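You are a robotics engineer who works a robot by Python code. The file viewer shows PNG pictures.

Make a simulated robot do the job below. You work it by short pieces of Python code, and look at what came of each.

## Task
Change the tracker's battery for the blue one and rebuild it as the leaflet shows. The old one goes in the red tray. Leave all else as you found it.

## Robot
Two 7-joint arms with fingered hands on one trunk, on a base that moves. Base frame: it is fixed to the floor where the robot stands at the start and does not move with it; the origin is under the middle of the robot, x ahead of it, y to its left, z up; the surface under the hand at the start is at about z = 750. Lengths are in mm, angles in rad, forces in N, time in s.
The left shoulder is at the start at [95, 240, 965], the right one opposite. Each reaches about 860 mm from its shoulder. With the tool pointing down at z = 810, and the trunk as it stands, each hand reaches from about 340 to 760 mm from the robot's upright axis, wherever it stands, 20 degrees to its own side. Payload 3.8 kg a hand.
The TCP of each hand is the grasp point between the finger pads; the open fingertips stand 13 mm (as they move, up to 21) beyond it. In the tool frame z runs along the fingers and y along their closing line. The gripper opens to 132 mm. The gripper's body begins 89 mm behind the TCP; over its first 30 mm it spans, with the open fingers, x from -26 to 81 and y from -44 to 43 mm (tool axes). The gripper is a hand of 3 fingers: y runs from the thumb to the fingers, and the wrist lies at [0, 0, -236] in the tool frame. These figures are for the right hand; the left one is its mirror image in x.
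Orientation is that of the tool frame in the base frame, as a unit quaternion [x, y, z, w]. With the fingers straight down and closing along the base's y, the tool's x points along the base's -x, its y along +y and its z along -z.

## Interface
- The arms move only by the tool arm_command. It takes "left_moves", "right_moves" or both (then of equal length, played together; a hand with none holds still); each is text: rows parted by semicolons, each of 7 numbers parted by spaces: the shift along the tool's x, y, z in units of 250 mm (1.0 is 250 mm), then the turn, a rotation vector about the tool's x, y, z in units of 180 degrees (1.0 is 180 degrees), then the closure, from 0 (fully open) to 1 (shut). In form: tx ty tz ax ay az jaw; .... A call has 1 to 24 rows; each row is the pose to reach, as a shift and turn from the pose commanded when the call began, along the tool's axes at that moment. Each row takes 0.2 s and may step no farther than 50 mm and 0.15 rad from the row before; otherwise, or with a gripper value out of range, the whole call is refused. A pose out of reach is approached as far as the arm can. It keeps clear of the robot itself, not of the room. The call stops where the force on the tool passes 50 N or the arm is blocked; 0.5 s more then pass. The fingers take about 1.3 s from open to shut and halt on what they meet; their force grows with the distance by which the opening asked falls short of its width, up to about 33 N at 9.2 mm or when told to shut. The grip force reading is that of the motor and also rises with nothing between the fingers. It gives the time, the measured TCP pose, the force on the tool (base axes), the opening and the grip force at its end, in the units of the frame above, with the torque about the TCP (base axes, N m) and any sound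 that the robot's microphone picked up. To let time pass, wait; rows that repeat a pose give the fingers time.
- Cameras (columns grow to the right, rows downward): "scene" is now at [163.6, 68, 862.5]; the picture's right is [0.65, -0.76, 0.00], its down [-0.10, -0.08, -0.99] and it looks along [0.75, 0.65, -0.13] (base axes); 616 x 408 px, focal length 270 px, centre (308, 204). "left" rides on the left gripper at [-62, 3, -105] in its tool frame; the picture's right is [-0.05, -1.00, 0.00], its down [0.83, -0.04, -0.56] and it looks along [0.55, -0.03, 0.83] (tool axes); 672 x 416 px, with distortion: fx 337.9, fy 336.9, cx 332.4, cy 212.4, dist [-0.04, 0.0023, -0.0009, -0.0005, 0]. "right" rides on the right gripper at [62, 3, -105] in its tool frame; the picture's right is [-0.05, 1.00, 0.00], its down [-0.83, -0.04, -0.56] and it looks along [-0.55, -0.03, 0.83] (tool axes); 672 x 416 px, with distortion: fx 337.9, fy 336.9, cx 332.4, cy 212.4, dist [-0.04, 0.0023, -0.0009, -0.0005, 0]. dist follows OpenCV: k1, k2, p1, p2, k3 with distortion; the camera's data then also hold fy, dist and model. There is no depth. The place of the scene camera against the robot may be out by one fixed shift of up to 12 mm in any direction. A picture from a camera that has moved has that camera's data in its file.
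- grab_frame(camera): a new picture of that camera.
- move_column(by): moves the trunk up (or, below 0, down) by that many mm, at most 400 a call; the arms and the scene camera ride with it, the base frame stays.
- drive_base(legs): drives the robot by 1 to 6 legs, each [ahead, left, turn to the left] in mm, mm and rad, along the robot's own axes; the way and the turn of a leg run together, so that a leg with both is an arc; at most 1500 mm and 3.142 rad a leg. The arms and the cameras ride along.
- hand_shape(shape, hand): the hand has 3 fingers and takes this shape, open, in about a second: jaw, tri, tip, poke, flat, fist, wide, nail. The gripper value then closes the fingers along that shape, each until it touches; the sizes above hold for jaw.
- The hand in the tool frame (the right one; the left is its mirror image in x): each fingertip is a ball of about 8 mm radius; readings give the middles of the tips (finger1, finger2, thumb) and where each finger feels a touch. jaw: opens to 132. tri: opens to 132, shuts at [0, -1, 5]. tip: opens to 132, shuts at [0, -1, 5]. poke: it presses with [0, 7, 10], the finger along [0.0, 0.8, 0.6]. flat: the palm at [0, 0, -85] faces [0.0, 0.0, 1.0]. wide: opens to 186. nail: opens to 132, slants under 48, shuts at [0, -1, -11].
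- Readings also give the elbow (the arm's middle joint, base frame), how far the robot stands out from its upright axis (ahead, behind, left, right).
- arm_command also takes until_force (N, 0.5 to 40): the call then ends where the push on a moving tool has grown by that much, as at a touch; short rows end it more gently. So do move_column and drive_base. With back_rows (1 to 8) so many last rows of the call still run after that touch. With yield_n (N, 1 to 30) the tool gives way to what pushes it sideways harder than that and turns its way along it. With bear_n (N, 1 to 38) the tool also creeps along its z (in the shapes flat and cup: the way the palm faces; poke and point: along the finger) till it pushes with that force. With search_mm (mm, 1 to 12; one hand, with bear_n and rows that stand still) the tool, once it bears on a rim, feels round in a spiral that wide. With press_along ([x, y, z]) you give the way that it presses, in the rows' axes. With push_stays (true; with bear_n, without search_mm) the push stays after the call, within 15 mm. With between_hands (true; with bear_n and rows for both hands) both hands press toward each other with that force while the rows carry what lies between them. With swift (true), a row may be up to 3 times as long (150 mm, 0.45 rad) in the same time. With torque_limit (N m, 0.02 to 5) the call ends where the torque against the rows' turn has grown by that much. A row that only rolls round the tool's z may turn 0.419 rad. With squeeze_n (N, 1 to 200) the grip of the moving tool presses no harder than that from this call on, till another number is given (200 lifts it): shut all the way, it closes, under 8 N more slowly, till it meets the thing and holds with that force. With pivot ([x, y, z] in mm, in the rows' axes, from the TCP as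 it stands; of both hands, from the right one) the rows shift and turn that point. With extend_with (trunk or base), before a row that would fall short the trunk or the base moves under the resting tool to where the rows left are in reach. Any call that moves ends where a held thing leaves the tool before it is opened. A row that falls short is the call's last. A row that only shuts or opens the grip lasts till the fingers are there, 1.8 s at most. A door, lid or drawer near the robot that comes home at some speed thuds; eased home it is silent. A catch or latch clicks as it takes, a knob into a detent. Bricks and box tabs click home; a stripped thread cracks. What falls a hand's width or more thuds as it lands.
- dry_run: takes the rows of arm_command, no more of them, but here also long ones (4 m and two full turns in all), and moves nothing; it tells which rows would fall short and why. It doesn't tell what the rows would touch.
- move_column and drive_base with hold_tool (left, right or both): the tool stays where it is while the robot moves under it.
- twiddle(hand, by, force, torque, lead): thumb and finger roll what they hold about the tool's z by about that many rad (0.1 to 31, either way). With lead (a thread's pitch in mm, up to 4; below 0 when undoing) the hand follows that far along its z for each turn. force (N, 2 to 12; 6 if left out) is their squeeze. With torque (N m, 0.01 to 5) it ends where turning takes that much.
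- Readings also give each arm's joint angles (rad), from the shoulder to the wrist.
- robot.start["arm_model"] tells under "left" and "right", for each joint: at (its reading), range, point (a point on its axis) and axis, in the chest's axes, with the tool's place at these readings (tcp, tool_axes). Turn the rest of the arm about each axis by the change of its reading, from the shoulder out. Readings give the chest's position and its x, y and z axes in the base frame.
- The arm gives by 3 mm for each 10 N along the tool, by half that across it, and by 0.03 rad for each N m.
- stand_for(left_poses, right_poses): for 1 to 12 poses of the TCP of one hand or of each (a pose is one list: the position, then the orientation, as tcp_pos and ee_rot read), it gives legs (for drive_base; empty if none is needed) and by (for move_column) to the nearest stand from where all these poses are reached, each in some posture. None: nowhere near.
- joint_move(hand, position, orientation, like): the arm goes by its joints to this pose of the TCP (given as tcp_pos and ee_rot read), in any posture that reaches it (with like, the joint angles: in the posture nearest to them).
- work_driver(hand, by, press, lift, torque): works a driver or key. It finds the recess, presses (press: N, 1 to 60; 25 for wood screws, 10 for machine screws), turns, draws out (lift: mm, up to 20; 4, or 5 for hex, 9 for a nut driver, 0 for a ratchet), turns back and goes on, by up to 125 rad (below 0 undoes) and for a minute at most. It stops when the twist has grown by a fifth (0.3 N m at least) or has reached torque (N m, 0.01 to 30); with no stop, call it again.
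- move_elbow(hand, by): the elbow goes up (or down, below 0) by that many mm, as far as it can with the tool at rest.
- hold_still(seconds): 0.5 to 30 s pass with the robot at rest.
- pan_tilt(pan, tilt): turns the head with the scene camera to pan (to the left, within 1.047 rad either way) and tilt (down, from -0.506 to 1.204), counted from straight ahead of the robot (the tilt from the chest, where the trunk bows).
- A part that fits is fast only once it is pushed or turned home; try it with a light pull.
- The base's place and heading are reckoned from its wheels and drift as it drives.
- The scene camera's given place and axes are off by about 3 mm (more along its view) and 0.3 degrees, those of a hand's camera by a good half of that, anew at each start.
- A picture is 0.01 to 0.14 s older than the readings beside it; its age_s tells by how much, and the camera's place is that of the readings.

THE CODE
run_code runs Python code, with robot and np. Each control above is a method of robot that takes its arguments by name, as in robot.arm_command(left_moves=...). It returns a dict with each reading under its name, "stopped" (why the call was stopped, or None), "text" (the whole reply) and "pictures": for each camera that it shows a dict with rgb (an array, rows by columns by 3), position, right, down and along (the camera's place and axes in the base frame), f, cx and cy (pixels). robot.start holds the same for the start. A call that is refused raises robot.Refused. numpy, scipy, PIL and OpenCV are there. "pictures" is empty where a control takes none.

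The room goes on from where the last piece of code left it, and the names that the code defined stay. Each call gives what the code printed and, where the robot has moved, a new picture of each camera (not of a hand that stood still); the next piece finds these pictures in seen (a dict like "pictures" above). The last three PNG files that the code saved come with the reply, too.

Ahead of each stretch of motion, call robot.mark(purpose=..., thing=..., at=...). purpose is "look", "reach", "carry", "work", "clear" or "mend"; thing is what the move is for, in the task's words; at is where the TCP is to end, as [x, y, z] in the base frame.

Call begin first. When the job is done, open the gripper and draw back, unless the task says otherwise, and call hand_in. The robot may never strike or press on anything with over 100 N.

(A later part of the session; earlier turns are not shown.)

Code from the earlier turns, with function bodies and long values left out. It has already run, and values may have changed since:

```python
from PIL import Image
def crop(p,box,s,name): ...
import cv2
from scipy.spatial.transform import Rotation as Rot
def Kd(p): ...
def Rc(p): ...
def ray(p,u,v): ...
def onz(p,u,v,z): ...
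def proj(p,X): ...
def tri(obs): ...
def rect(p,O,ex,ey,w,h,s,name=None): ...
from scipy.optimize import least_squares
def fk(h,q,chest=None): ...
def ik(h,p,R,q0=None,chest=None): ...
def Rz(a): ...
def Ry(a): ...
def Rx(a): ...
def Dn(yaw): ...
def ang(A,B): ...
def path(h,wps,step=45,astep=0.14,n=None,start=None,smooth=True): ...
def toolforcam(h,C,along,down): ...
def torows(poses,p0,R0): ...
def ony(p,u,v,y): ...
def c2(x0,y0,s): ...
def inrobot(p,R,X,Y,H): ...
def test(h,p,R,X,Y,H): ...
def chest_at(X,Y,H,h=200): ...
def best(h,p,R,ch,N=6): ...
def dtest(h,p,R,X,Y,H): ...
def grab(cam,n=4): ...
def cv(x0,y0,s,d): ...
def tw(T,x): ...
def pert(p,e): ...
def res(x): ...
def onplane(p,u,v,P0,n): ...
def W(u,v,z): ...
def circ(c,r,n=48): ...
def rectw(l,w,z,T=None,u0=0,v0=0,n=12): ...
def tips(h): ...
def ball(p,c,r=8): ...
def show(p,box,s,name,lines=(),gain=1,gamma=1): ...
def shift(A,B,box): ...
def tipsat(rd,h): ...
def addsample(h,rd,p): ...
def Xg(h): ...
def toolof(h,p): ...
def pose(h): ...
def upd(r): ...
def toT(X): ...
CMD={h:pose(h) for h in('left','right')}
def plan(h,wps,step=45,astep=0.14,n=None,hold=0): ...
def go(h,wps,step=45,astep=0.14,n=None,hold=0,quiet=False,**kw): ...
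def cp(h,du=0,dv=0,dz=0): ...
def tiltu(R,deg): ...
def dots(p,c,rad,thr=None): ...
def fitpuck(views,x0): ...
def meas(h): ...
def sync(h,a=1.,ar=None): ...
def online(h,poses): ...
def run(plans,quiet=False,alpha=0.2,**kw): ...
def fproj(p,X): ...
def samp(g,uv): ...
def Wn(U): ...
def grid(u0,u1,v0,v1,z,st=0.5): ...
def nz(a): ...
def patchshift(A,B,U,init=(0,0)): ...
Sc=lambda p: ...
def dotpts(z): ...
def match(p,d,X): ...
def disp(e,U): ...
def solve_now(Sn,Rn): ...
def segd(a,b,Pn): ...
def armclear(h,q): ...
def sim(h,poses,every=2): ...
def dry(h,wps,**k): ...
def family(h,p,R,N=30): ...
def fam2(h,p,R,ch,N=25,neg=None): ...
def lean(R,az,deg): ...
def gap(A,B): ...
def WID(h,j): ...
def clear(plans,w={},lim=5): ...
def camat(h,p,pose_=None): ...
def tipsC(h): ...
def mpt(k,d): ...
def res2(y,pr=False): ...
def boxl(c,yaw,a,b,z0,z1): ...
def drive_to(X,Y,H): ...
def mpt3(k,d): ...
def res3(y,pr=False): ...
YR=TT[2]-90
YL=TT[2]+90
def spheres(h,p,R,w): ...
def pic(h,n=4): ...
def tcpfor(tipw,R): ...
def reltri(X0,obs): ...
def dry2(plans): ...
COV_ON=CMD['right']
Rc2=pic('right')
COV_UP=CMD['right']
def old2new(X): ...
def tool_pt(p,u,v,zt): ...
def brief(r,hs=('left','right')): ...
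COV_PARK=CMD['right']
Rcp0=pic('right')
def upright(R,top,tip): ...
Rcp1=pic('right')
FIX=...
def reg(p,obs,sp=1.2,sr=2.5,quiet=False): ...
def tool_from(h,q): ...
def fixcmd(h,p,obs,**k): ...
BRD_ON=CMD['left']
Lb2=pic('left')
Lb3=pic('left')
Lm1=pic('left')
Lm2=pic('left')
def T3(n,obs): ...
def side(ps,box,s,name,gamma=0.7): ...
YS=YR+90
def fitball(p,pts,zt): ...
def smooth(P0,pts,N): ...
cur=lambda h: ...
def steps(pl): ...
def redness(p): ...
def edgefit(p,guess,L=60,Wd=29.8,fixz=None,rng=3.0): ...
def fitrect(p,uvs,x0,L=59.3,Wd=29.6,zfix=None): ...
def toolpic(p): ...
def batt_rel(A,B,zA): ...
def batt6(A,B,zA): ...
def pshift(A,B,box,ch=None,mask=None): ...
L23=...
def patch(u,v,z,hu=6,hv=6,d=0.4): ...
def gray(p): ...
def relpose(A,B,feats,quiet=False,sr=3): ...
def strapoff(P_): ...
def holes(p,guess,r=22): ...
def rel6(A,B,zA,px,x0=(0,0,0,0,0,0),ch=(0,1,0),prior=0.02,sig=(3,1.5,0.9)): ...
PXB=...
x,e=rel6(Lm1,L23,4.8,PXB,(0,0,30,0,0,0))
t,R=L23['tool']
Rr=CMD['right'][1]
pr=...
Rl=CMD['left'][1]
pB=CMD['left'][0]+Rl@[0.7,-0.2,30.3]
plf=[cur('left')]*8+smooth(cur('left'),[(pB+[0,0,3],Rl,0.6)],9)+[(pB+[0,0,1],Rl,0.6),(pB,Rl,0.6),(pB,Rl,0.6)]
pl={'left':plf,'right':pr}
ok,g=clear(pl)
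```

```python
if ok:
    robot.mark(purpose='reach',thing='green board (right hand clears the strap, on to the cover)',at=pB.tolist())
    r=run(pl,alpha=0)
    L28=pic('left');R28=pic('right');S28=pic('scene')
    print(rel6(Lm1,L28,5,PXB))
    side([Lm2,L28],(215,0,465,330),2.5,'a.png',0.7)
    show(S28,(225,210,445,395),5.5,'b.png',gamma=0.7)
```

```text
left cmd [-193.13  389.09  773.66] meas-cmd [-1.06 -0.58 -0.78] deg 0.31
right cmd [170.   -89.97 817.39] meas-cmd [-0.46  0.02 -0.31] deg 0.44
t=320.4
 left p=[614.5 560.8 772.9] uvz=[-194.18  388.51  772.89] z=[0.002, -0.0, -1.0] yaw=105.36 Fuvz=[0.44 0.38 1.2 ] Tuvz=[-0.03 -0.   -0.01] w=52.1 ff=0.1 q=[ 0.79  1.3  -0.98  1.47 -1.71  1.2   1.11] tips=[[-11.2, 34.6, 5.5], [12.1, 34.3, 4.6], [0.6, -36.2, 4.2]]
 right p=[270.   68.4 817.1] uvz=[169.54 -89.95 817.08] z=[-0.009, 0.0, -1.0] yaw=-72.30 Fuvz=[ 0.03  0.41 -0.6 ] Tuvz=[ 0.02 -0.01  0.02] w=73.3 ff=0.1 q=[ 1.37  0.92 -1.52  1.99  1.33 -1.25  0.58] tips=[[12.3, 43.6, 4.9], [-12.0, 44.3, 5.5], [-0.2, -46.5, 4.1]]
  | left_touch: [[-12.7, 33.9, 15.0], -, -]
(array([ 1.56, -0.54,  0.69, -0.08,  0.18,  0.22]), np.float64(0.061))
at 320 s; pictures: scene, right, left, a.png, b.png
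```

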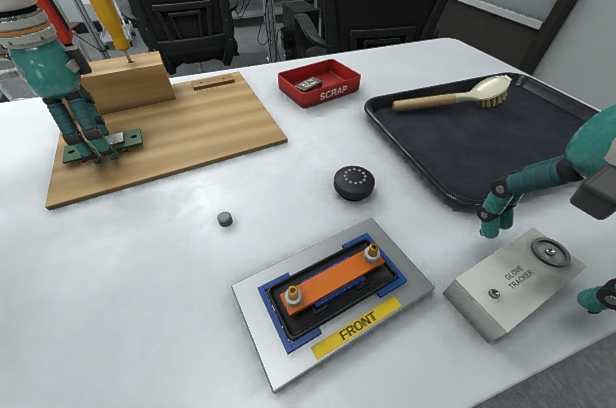

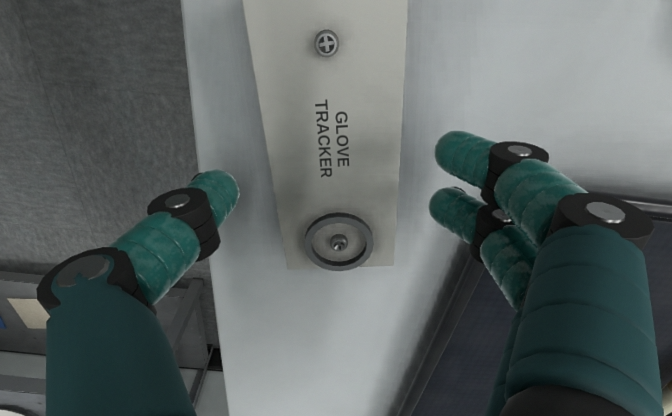

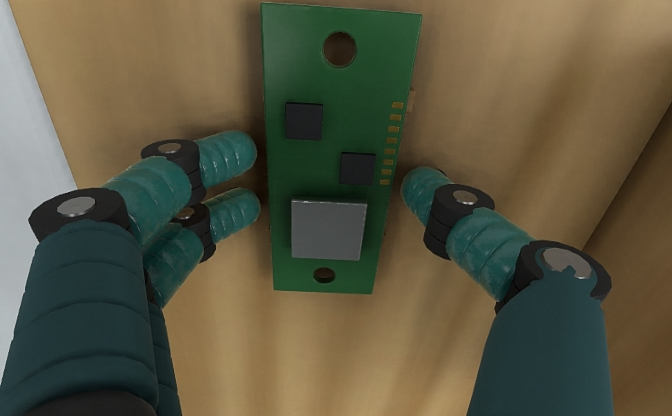

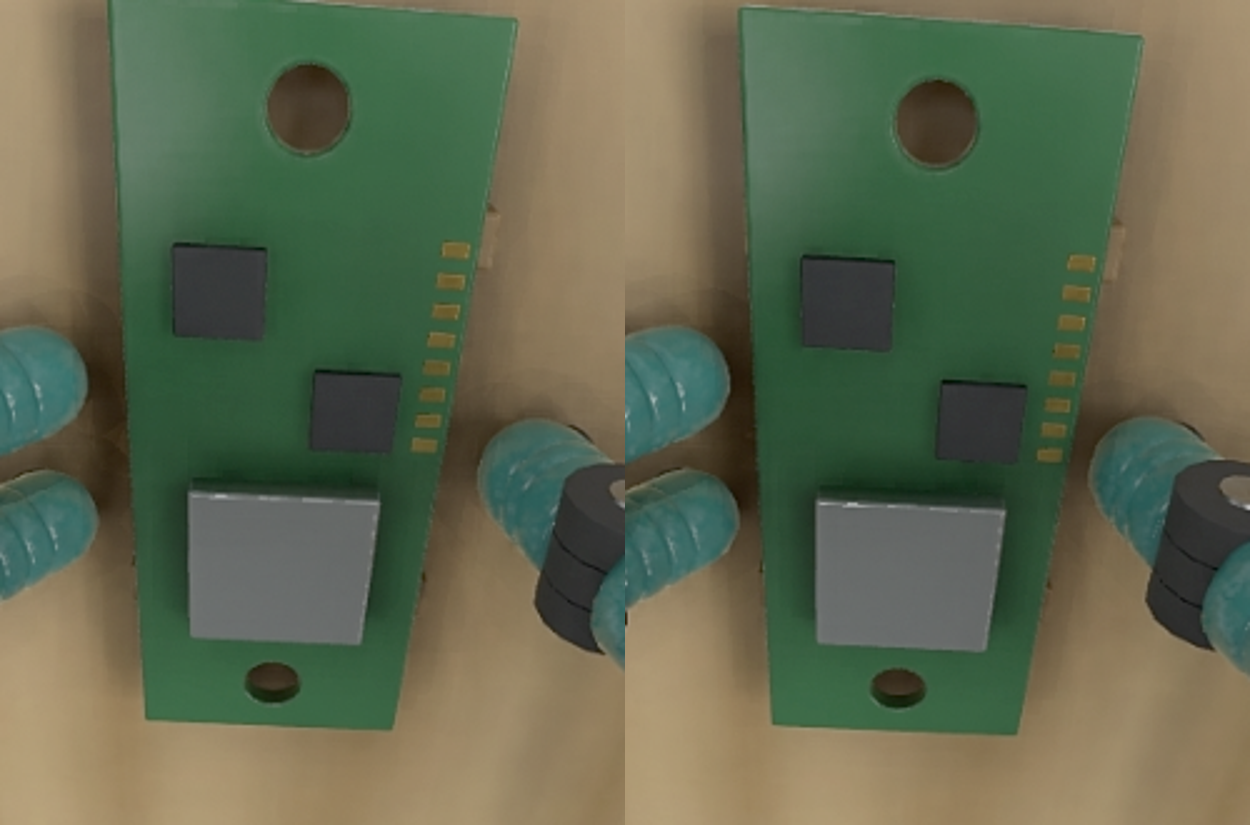

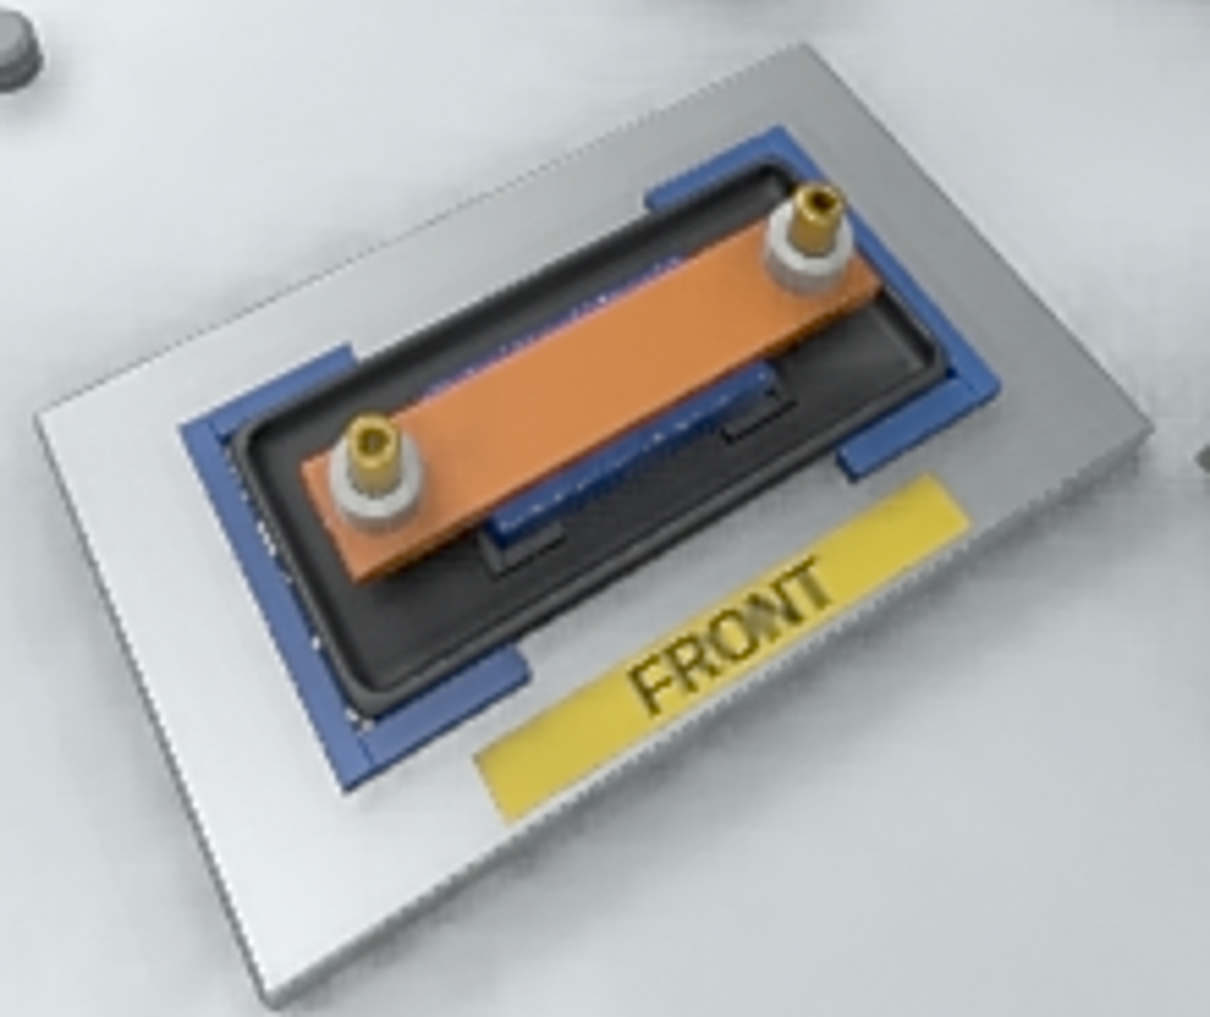

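```python
p,Rl=CMD['left']
dR=Rot.from_rotvec([-np.radians(1.2),0,0]).as_matrix()
piv=np.array([0,32,14.]);print('thumb moves',dR@(np.array([0,-32,14.])-piv)+piv)
Rn=Rl@dR;pn=p+Rl@(piv-dR@piv)
r=run({'left':[(pn,Rn,0.6),(pn,Rn,1.0),(pn,Rn,1.0)]},squeeze_n=9,alpha=0)
L29=pic('left');print(rel6(Lm1,L29,5,PXB))
side([Lm1,L29],(215,0,465,330),2.5,'a.png',0.7)
```

```text
thumb moves [  0.   -31.99  15.34]
left cmd [-193.11  389.38  772.99] meas-cmd [-1.38 -0.4  -0.12] deg 0.46
t=322.0
 left p=[614.9 561.3 772.9] uvz=[-194.49  388.98  772.87] z=[0.002, -0.015, -1.0] yaw=105.42 Fuvz=[0.32 0.76 2.33] Tuvz=[ 0.09 -0.02 -0.01] w=42.2 ff=9.4 q=[ 0.79  1.29 -0.98  1.44 -1.69  1.22  1.09] tips=[[-12.5, 28.0, 5.0], [12.5, 28.0, 4.6], [0.5, -29.4, 3.7]]
  | left_touch: [[-12.1, 22.5, 5.1], [12.2, 22.2, 5.4], [0.6, -25.7, 6.4]]
(array([ 0.78, -0.62,  0.38,  0.27,  0.01, -0.38]), np.float64(0.03))
at 322 s; pictures: scene, left, a.png
```

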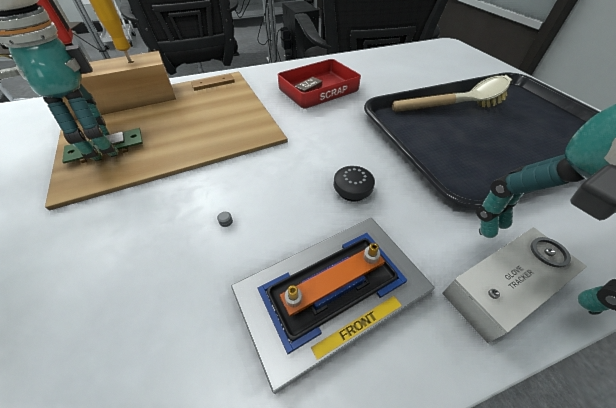

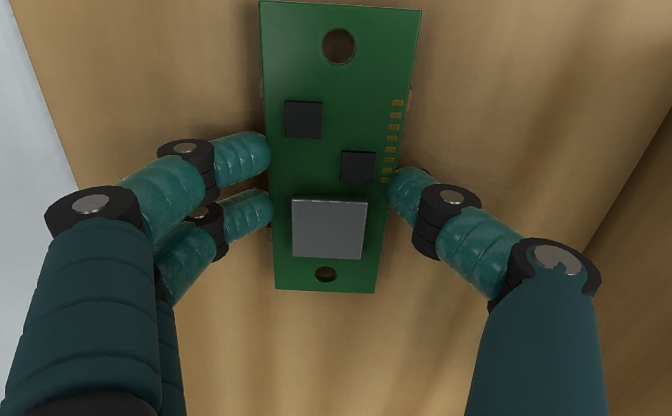

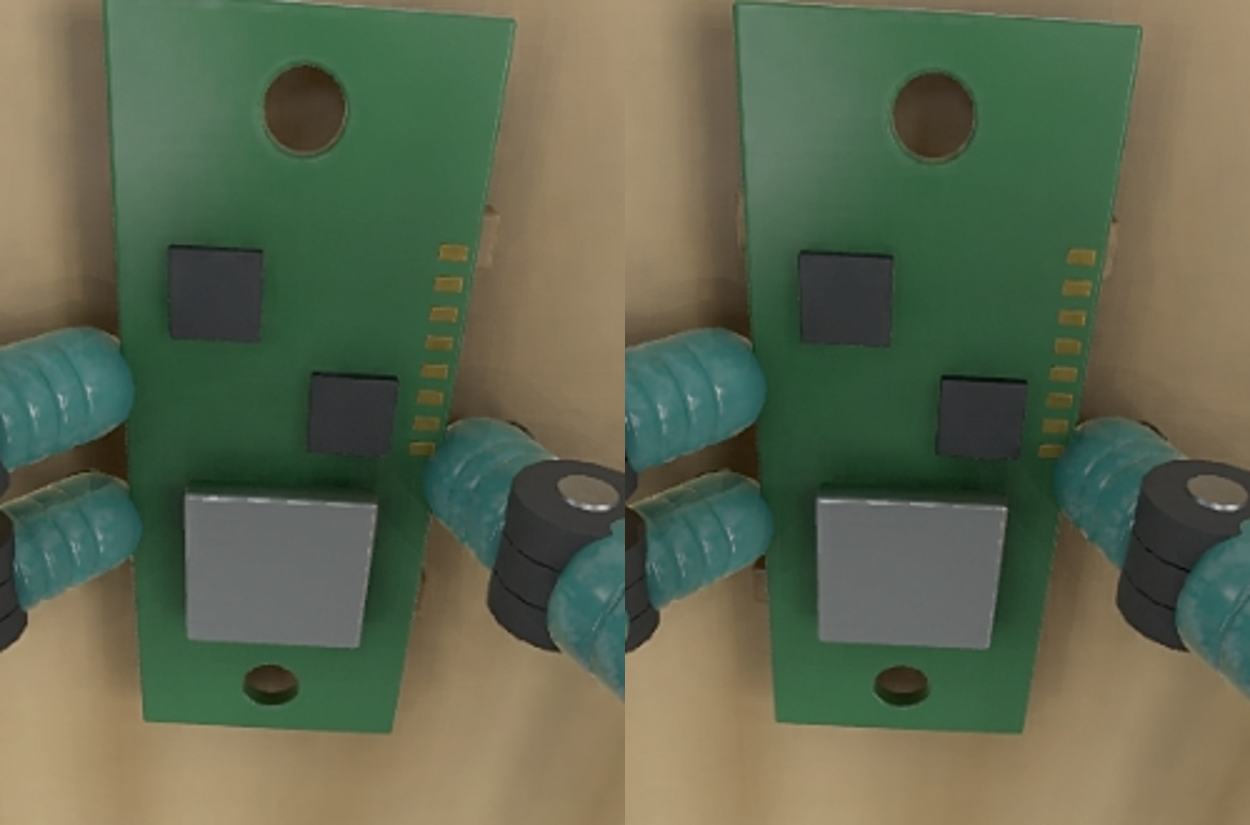

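```python
robot.mark(purpose='carry',thing='green board',at=BRD_ON[0].tolist())
r=go('left',[(cp('left',0,0,8),CMD['left'][1],1.0)],step=3,alpha=0,hold=1)
L30=pic('left');print(rel6(L29,L30,5.4,PXB))
```

```text
left cmd [-193.11  389.38  780.99] meas-cmd [-1.59  0.29  0.5 ] deg 0.34
t=323.0
 left p=[615.4 561.7 781.5] uvz=[-194.7   389.67  781.49] z=[0.002, -0.02, -1.0] yaw=105.40 Fuvz=[-0.54 -0.04 -0.8 ] Tuvz=[0.02 0.03 0.02] w=42.1 ff=9.2 q=[ 0.8   1.3  -0.97  1.46 -1.68  1.23  1.09] tips=[[-12.5, 28.0, 5.0], [12.5, 28.0, 4.6], [0.5, -29.4, 3.7]]
  | left_touch: [[-11.7, 21.7, 5.8], [11.5, 21.8, 4.7], [-0.1, -23.7, 4.2]]
(array([ 0.08, -0.02, -0.04, -0.05,  0.76, -0.11]), np.float64(0.195))
at 323 s; pictures: scene, left
```

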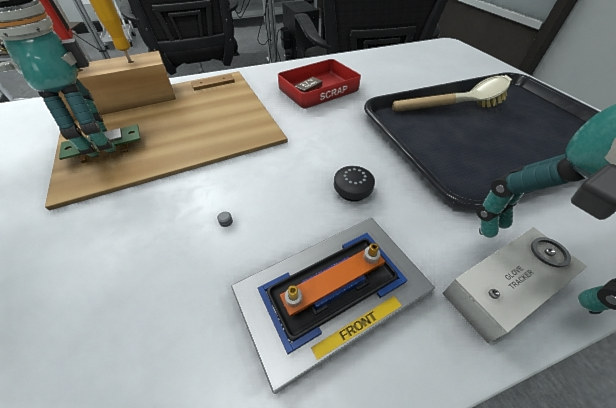

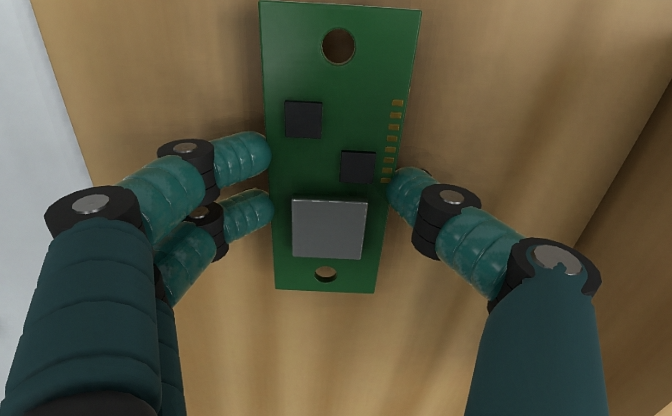

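```python
for nm in('Rc2','Rc3','Rc4','Rcp0','Rcp1'):
    p=globals()[nm];print(nm,toT(p['tool'][0]) if 'tool' in p else None)
side([Rc2,Rcp0,Rcp1,R28],(215,0,445,360),1.5,'a.png',0.8)
```

```text
Rc2 [  0.47   0.06 803.03]
Rc3 [  0.56  -0.06 810.05]
Rc4 [  0.61  -0.06 847.18]
Rcp0 [170.   -89.97 777.39]
Rcp1 [170.06 -90.04 777.68]
at 323 s; pictures: a.png
```

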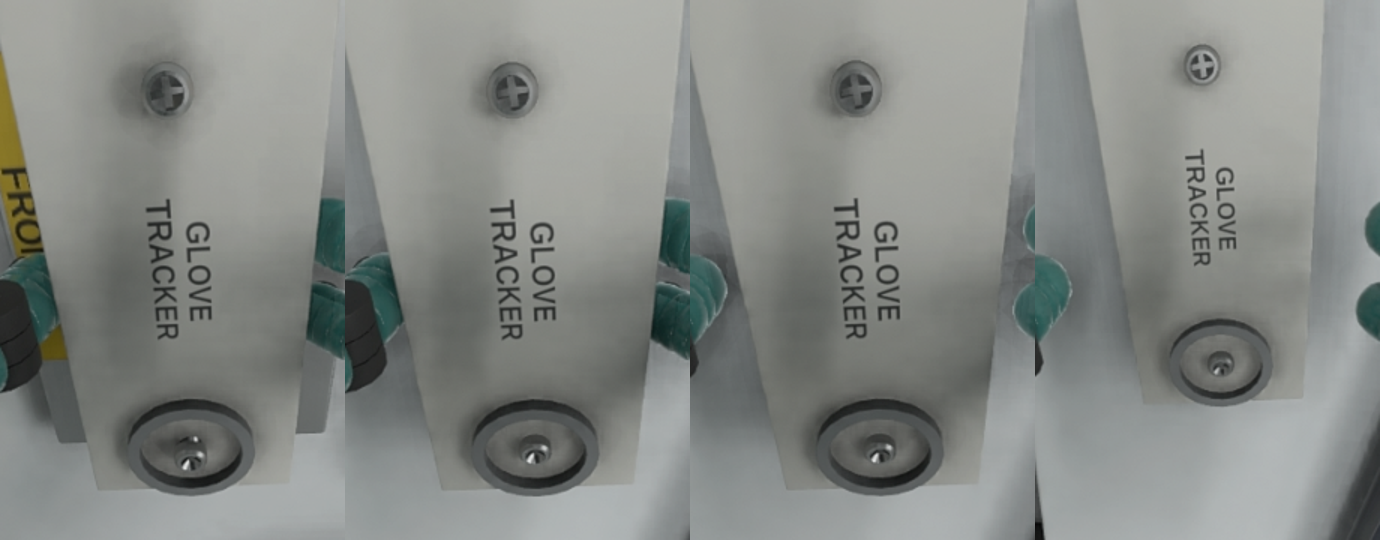

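```python
PXC=np.array([(u,v) for u in np.arange(296,386,1.5) for v in np.arange(36,332,1.5) if (v<84 and 305<u<348) or (128<v<232 and 306<u<362) or (v>262 and 298<u<386)])
print(rel6(Rcp0,Rcp1,-6.6,PXC,ch=(.33,.33,.33)))
xc,e=rel6(Rcp0,R28,-6.6,PXC,(0,0,40,0,0,0),ch=(.33,.33,.33));print(xc,e)
Rr=CMD['right'][1];pC=CMD['right'][0]+Rr@[xc[0],xc[1],0]+[0,0,-40.0];RC=Rr@Rz(xc[5])
print(toT(pC))
Rl=CMD['left'][1];RB=Dn(YL+0.3)
plf=smooth(cur('left'),[(cp('left',3,-8,32),Rl,1.),(W(-25,50,838),RB,1.),(W(-0.5,3,833),RB,1.),(W(-0.5,0.3,825),RB,1.)],18)+[(W(-0.5,0.3,z),RB,1.) for z in (821,818,816.5)]
pr=[cur('right')]*8+smooth(cur('right'),[(pC+[0,0,2],RC,0.47)],10)+[(pC+[0,0,0.5],RC,0.47),(pC,RC,0.47)]
pl={'left':plf,'right':pr};steps(pl);ok,g=clear(pl);print(dry2(pl))
```

```text
(array([ 0.27, -0.19, -0.01, -0.13, -0.03, -0.07]), np.float64(0.006))
[-0.88 -0.44 39.46  0.1   0.27 -0.04] 0.093
[170.88 -90.41 777.39]
left 21 max step 35 mm 0.005 rad
right 20 max step 5 mm 0.000 rad
gaps [482, 479, 473, 447, 415, 382, 350, 318, 285, 251, 217, 184, 150, 119, 95, 79, 73, 72, 73, 73, 73]
['every row is in reach']
True
at 323 s; pictures: scene
```

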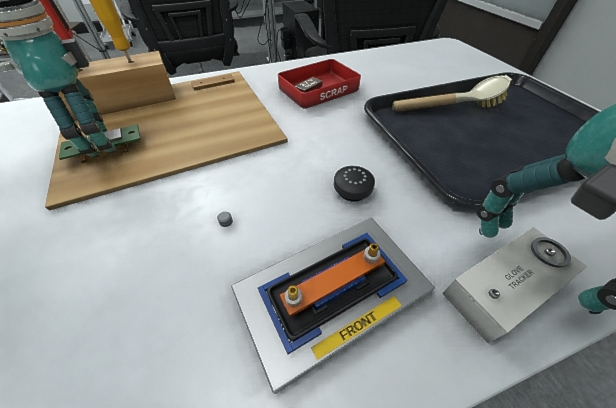

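```python
if ok:
    robot.mark(purpose='carry',thing='green board',at=BRD_ON[0].tolist())
    r=run(pl,alpha=0)
    L31=pic('left');R31=pic('right');S31=pic('scene')
    print(rel6(L29,L31,5.4,PXB));print(rel6(Rcp0,R31,-6.6,PXC,ch=(.33,.33,.33)))
    side([Lb3,L31],(215,0,465,330),2.6,'a.png',0.7)
```

```text
left cmd [ -0.5   0.3 816.5] meas-cmd [-0.39  1.02  0.91] deg 0.36
right cmd [170.88 -90.41 777.39] meas-cmd [-0.07 -0.3  -0.26] deg 0.52
t=327.5
 left p=[304.8 258.5 817.4] uvz=[ -0.89   1.32 817.41] z=[0.004, -0.005, -1.0] yaw=108.11 Fuvz=[-0.29  0.41 -0.2 ] Tuvz=[ 0.01 -0.01  0.  ] w=42.1 ff=9.3 q=[ 1.07  0.59 -1.19  2.06 -2.06  1.67  2.41] tips=[[-12.5, 28.0, 5.0], [12.5, 28.0, 4.6], [0.5, -29.4, 3.7]]
 right p=[269.6  66.9 777.1] uvz=[170.81 -90.7  777.13] z=[-0.01, -0.001, -1.0] yaw=-72.28 Fuvz=[-0.6  -0.23  0.5 ] Tuvz=[-0.02 -0.   -0.03] w=70.1 ff=0.0 q=[ 1.3   0.88 -1.55  1.93  1.26 -1.2   0.56] tips=[[11.8, 43.2, 4.8], [-12.3, 43.1, 5.2], [-0.2, -44.1, 4.1]]
  | left_touch: [[-12.5, 21.4, 5.2], [12.2, 21.7, 4.4], [0.5, -23.9, 3.9]]
(array([ 0.13, -0.13,  0.2 , -1.07,  0.22,  0.32]), np.float64(0.52))
(array([ 0.83,  0.89, -0.81, -0.01, -0.51,  0.01]), np.float64(0.015))
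at 328 s; pictures: scene, right, left, a.png
```

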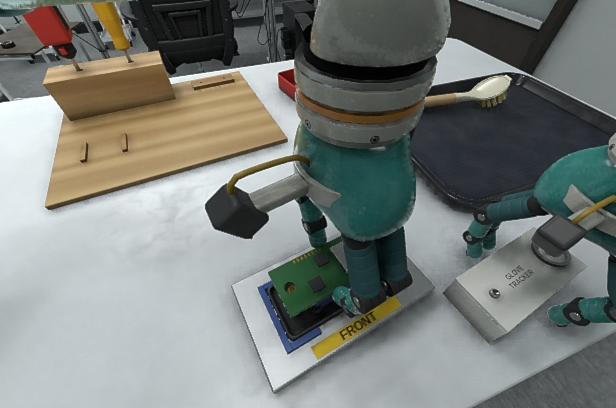

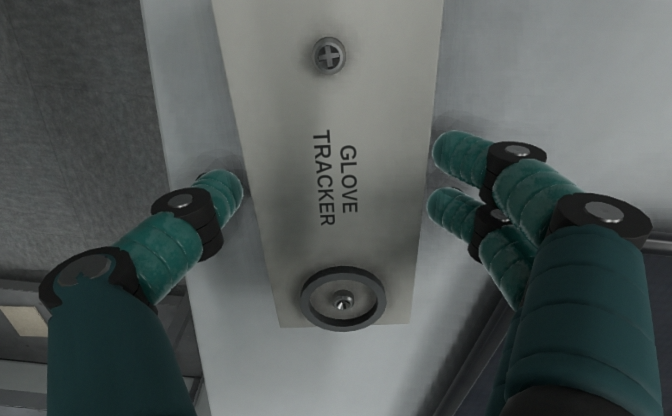

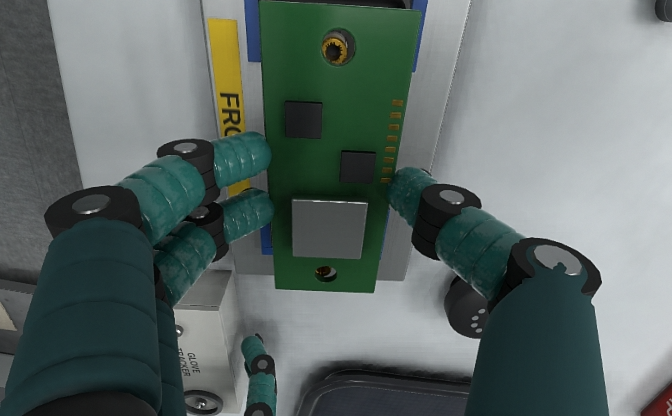

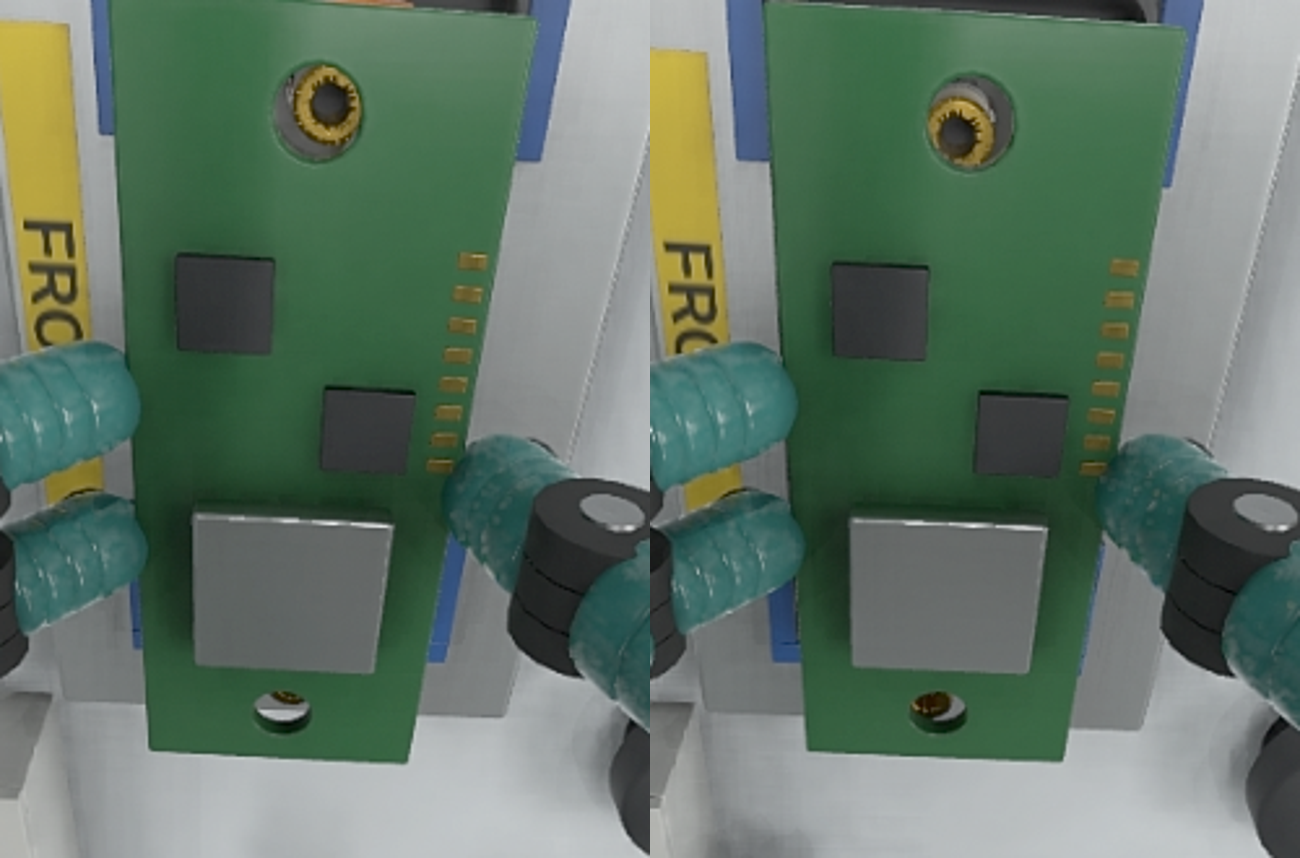

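```python
def two(p,b1,b2,s,name,gamma=0.7):
    ims=[Image.fromarray(np.clip(255*(p['rgb']/255.)**gamma,0,255).astype(np.uint8)).crop(b) for b in(b1,b2)]
    ims=[im.resize((im.width*s,im.height*s),Image.BICUBIC) for im in ims]
    o=Image.new('RGB',(ims[0].width+ims[1].width,max(i.height for i in ims)));o.paste(ims[0],(0,0));o.paste(ims[1],(ims[0].width,0));o.save(name)
    return c2(b1[0],b1[1],s),(lambda u,v:c2(b2[0],b2[1],s)(u-ims[0].width,v))
g1,g2=two(L31,(314,22,364,72),(301,249,351,299),13,'a.png')
show(L31,(190,0,480,300),3.4,'b.png',[[W(*FIX[k])] for k in FIX],gamma=0.7)
```

```text
at 328 s; pictures: a.png, b.png
```

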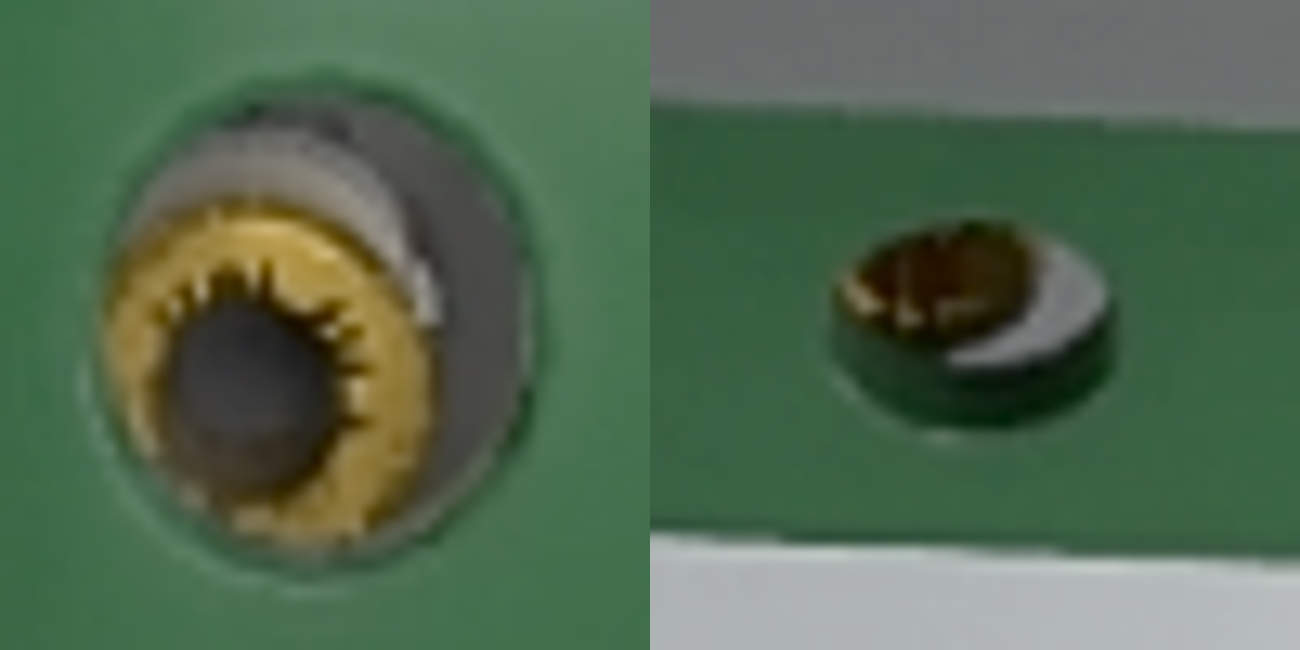

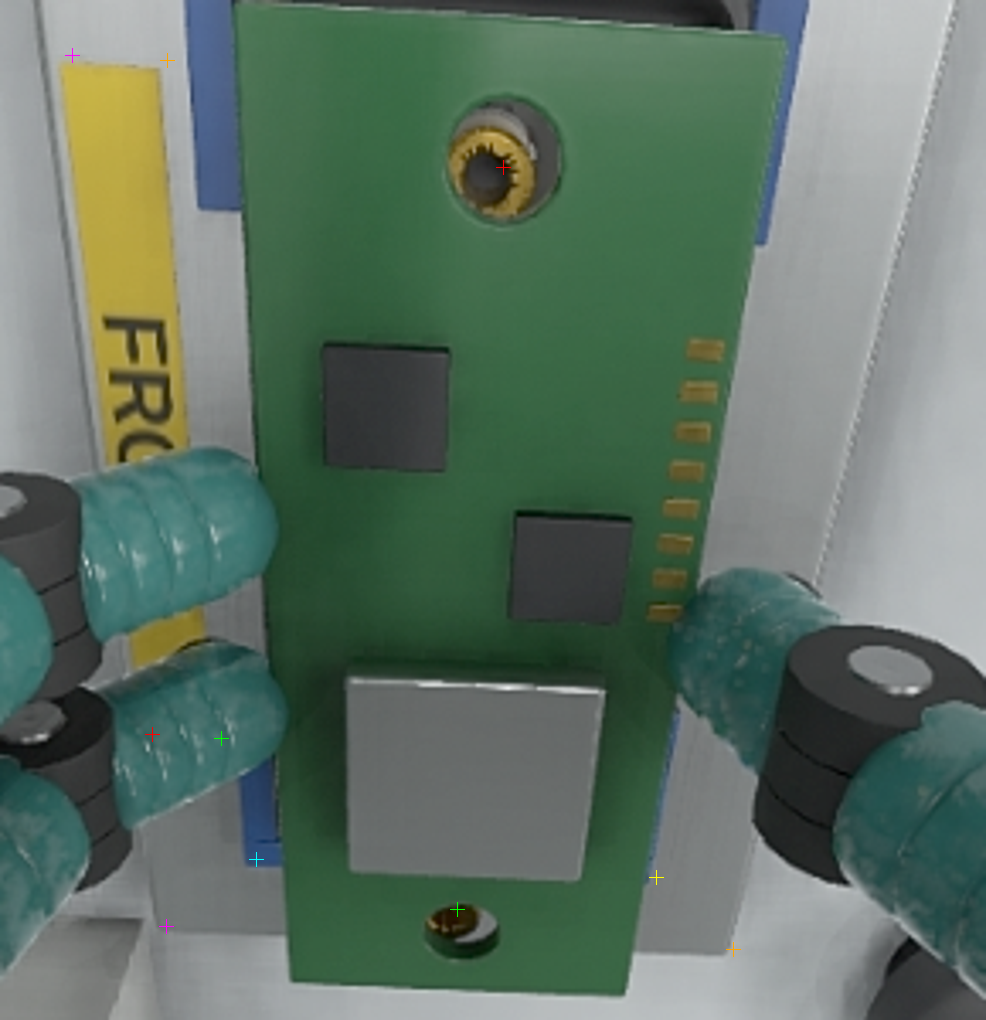

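```python
fb=c2(190,0,3.4)
L31q=fixcmd('left',L31,{'poL':g1(255,396),'poR':g2(918,258),'lbFL':fb(62,63),'lbBL':fb(159,69),'blFR':fb(246,866),'plFR':fb(156,932),'plBR':fb(729,953)})
zb=toT(CMD['left'][0])[2]-5.4
hl=toT(onz(L31q,*g1(312,332),zb));hr=toT(onz(L31q,*g2(972,328),zb));pL=toT(onz(L31q,*g1(255,396),806.2));pR=toT(onz(L31q,*g2(918,258),806.2))
print(hl,hr,pL,pR);print('hole-post',hl-pL,hr-pR)
```

```text
reg [ 1.22 -0.52 -0.25  2.03  1.42 -0.2 ] cam shift uvz [-0.65  1.19 -0.08] max px 0.96
left true uvz [ -1.37   1.65 816.29] was [ -0.5   0.3 816.5] rot deg [0.05 0.12 0.06]
[-48.22   0.69 810.89] [ 44.72   1.51 810.89] [-46.11  -0.47 806.2 ] [ 45.94  -0.42 806.2 ]
hole-post [-2.11  1.16  4.69] [-1.22  1.93  4.69]
at 328 s; pictures: none, as the robot has not moved
```

```python
r=go('left',[(cp('left',1.9,-1.5,-1.3),Rz(-0.45)@CMD['left'][1],1.0)],n=2,alpha=0)
L32=pic('left');g1,g2=two(L32,(314,22,364,72),(301,249,351,299),13,'a.png')
```

```text
left cmd [  0.53   0.15 814.99] meas-cmd [ 0.94 -0.69 -0.38] deg 0.33
t=328.2
 left p=[303.8 255.7 814.6] uvz=[  1.47  -0.54 814.62] z=[0.002, -0.003, -1.0] yaw=107.65 Fuvz=[-0.38  0.12 -0.2 ] Tuvz=[-0.02 -0.02 -0.01] w=42.1 ff=8.9 q=[ 1.07  0.58 -1.19  2.05 -2.06  1.67  2.41] tips=[[-12.5, 28.0, 5.0], [12.5, 28.0, 4.6], [0.5, -29.4, 3.7]]
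  | left_touch: [[-11.6, 22.1, 5.3], [12.3, 21.7, 5.1], [0.2, -23.8, 4.4]]
at 328 s; pictures: scene, a.png
```

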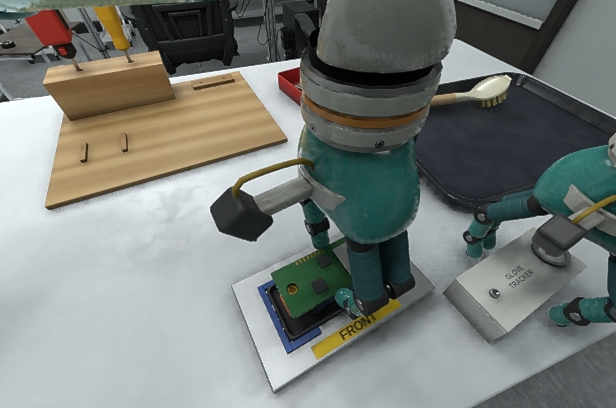

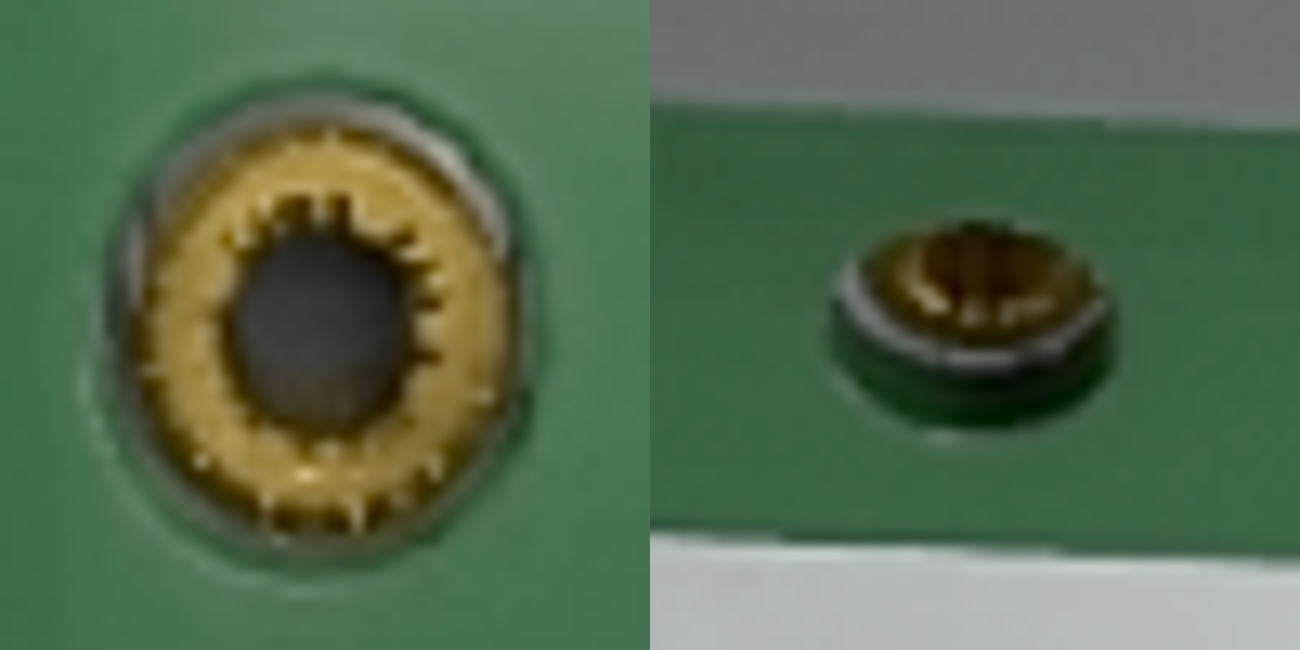

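```python
robot.mark(purpose='work',thing='green board onto the posts',at=cp('left',0,0,-12).tolist())
Rl=CMD['left'][1]
r=go('left',[(cp('left',0.2,0.2,-0.6),Rl,1.0),(cp('left',0.2,0.2,-4.5),Rl,1.0)],step=1,alpha=0,until_force=1.5)
L33=pic('left');g1,g2=two(L33,(314,22,364,72),(301,249,351,299),13,'a.png')
```

```text
left cmd [  0.73   0.35 810.49] meas-cmd [ 0.37 -1.18  1.23] deg 0.42
t=329.4
 left p=[303.4 256.  811.7] uvz=[  1.1   -0.84 811.72] z=[0.005, -0.002, -1.0] yaw=107.69 Fuvz=[ 0.57  0.13 -0.7 ] Tuvz=[-0.02  0.01  0.  ] w=42.1 ff=9.3 q=[ 1.07  0.58 -1.2   2.05 -2.07  1.67  2.4 ] tips=[[-12.5, 28.0, 5.0], [12.5, 28.0, 4.6], [0.5, -29.4, 3.7]]
  | left_touch: [[-12.3, 21.4, 4.8], [11.9, 21.9, 4.8], [-0.2, -23.8, 3.9]]
at 329 s; pictures: scene, left, a.png
```

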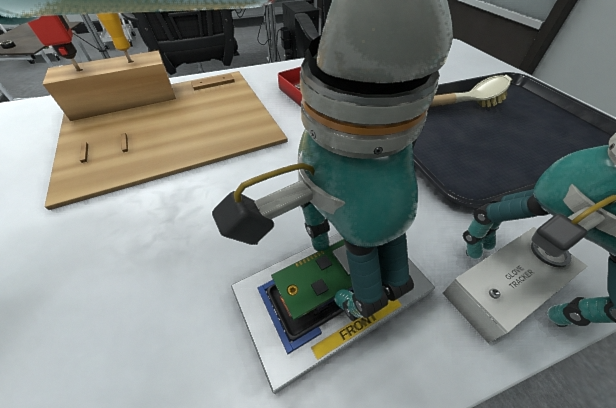

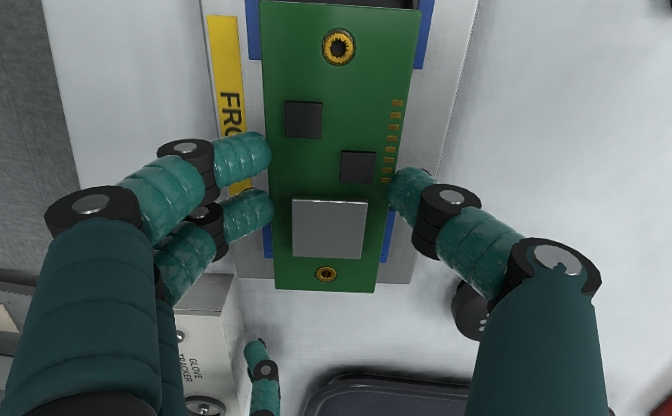

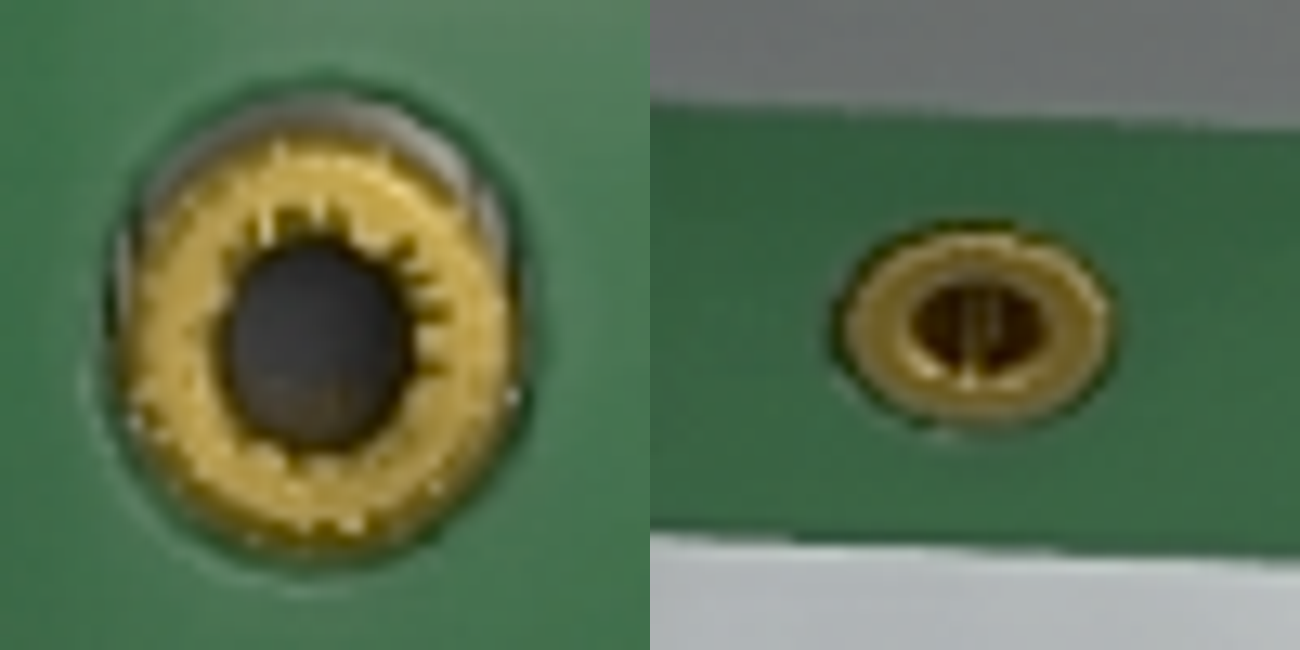

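```python
r=go('left',[(cp('left',0.2,0.15,-9.5),Rl,1.0)],step=1.6,alpha=0,until_force=2)
L34=pic('left');side([Lb2,L34],(215,0,465,330),2.6,'a.png',0.7)
```

```text
left cmd [  0.91   0.48 802.21] meas-cmd [ 0.4  -1.16 -0.01] deg 0.42
t=331.3
 left p=[303.6 255.8 802.2] uvz=[  1.3   -0.68 802.2 ] z=[0.004, -0.003, -1.0] yaw=107.65 Fuvz=[ 0.89 -0.18  1.  ] Tuvz=[-0.01 -0.01 -0.01] w=42.2 ff=8.7 q=[ 1.06  0.58 -1.21  2.04 -2.09  1.65  2.39] tips=[[-12.5, 28.0, 5.0], [12.5, 28.0, 4.6], [0.5, -29.4, 3.7]]
  | left_touch: [[-12.1, 21.7, 4.6], [11.7, 21.6, 4.5], [-0.1, -23.7, 3.8]]
  STOPPED: stopped in row 6 (left hand): the force on the tool changed by as much as was asked; the commanded pose now li
at 331 s; pictures: scene, left, a.png
```

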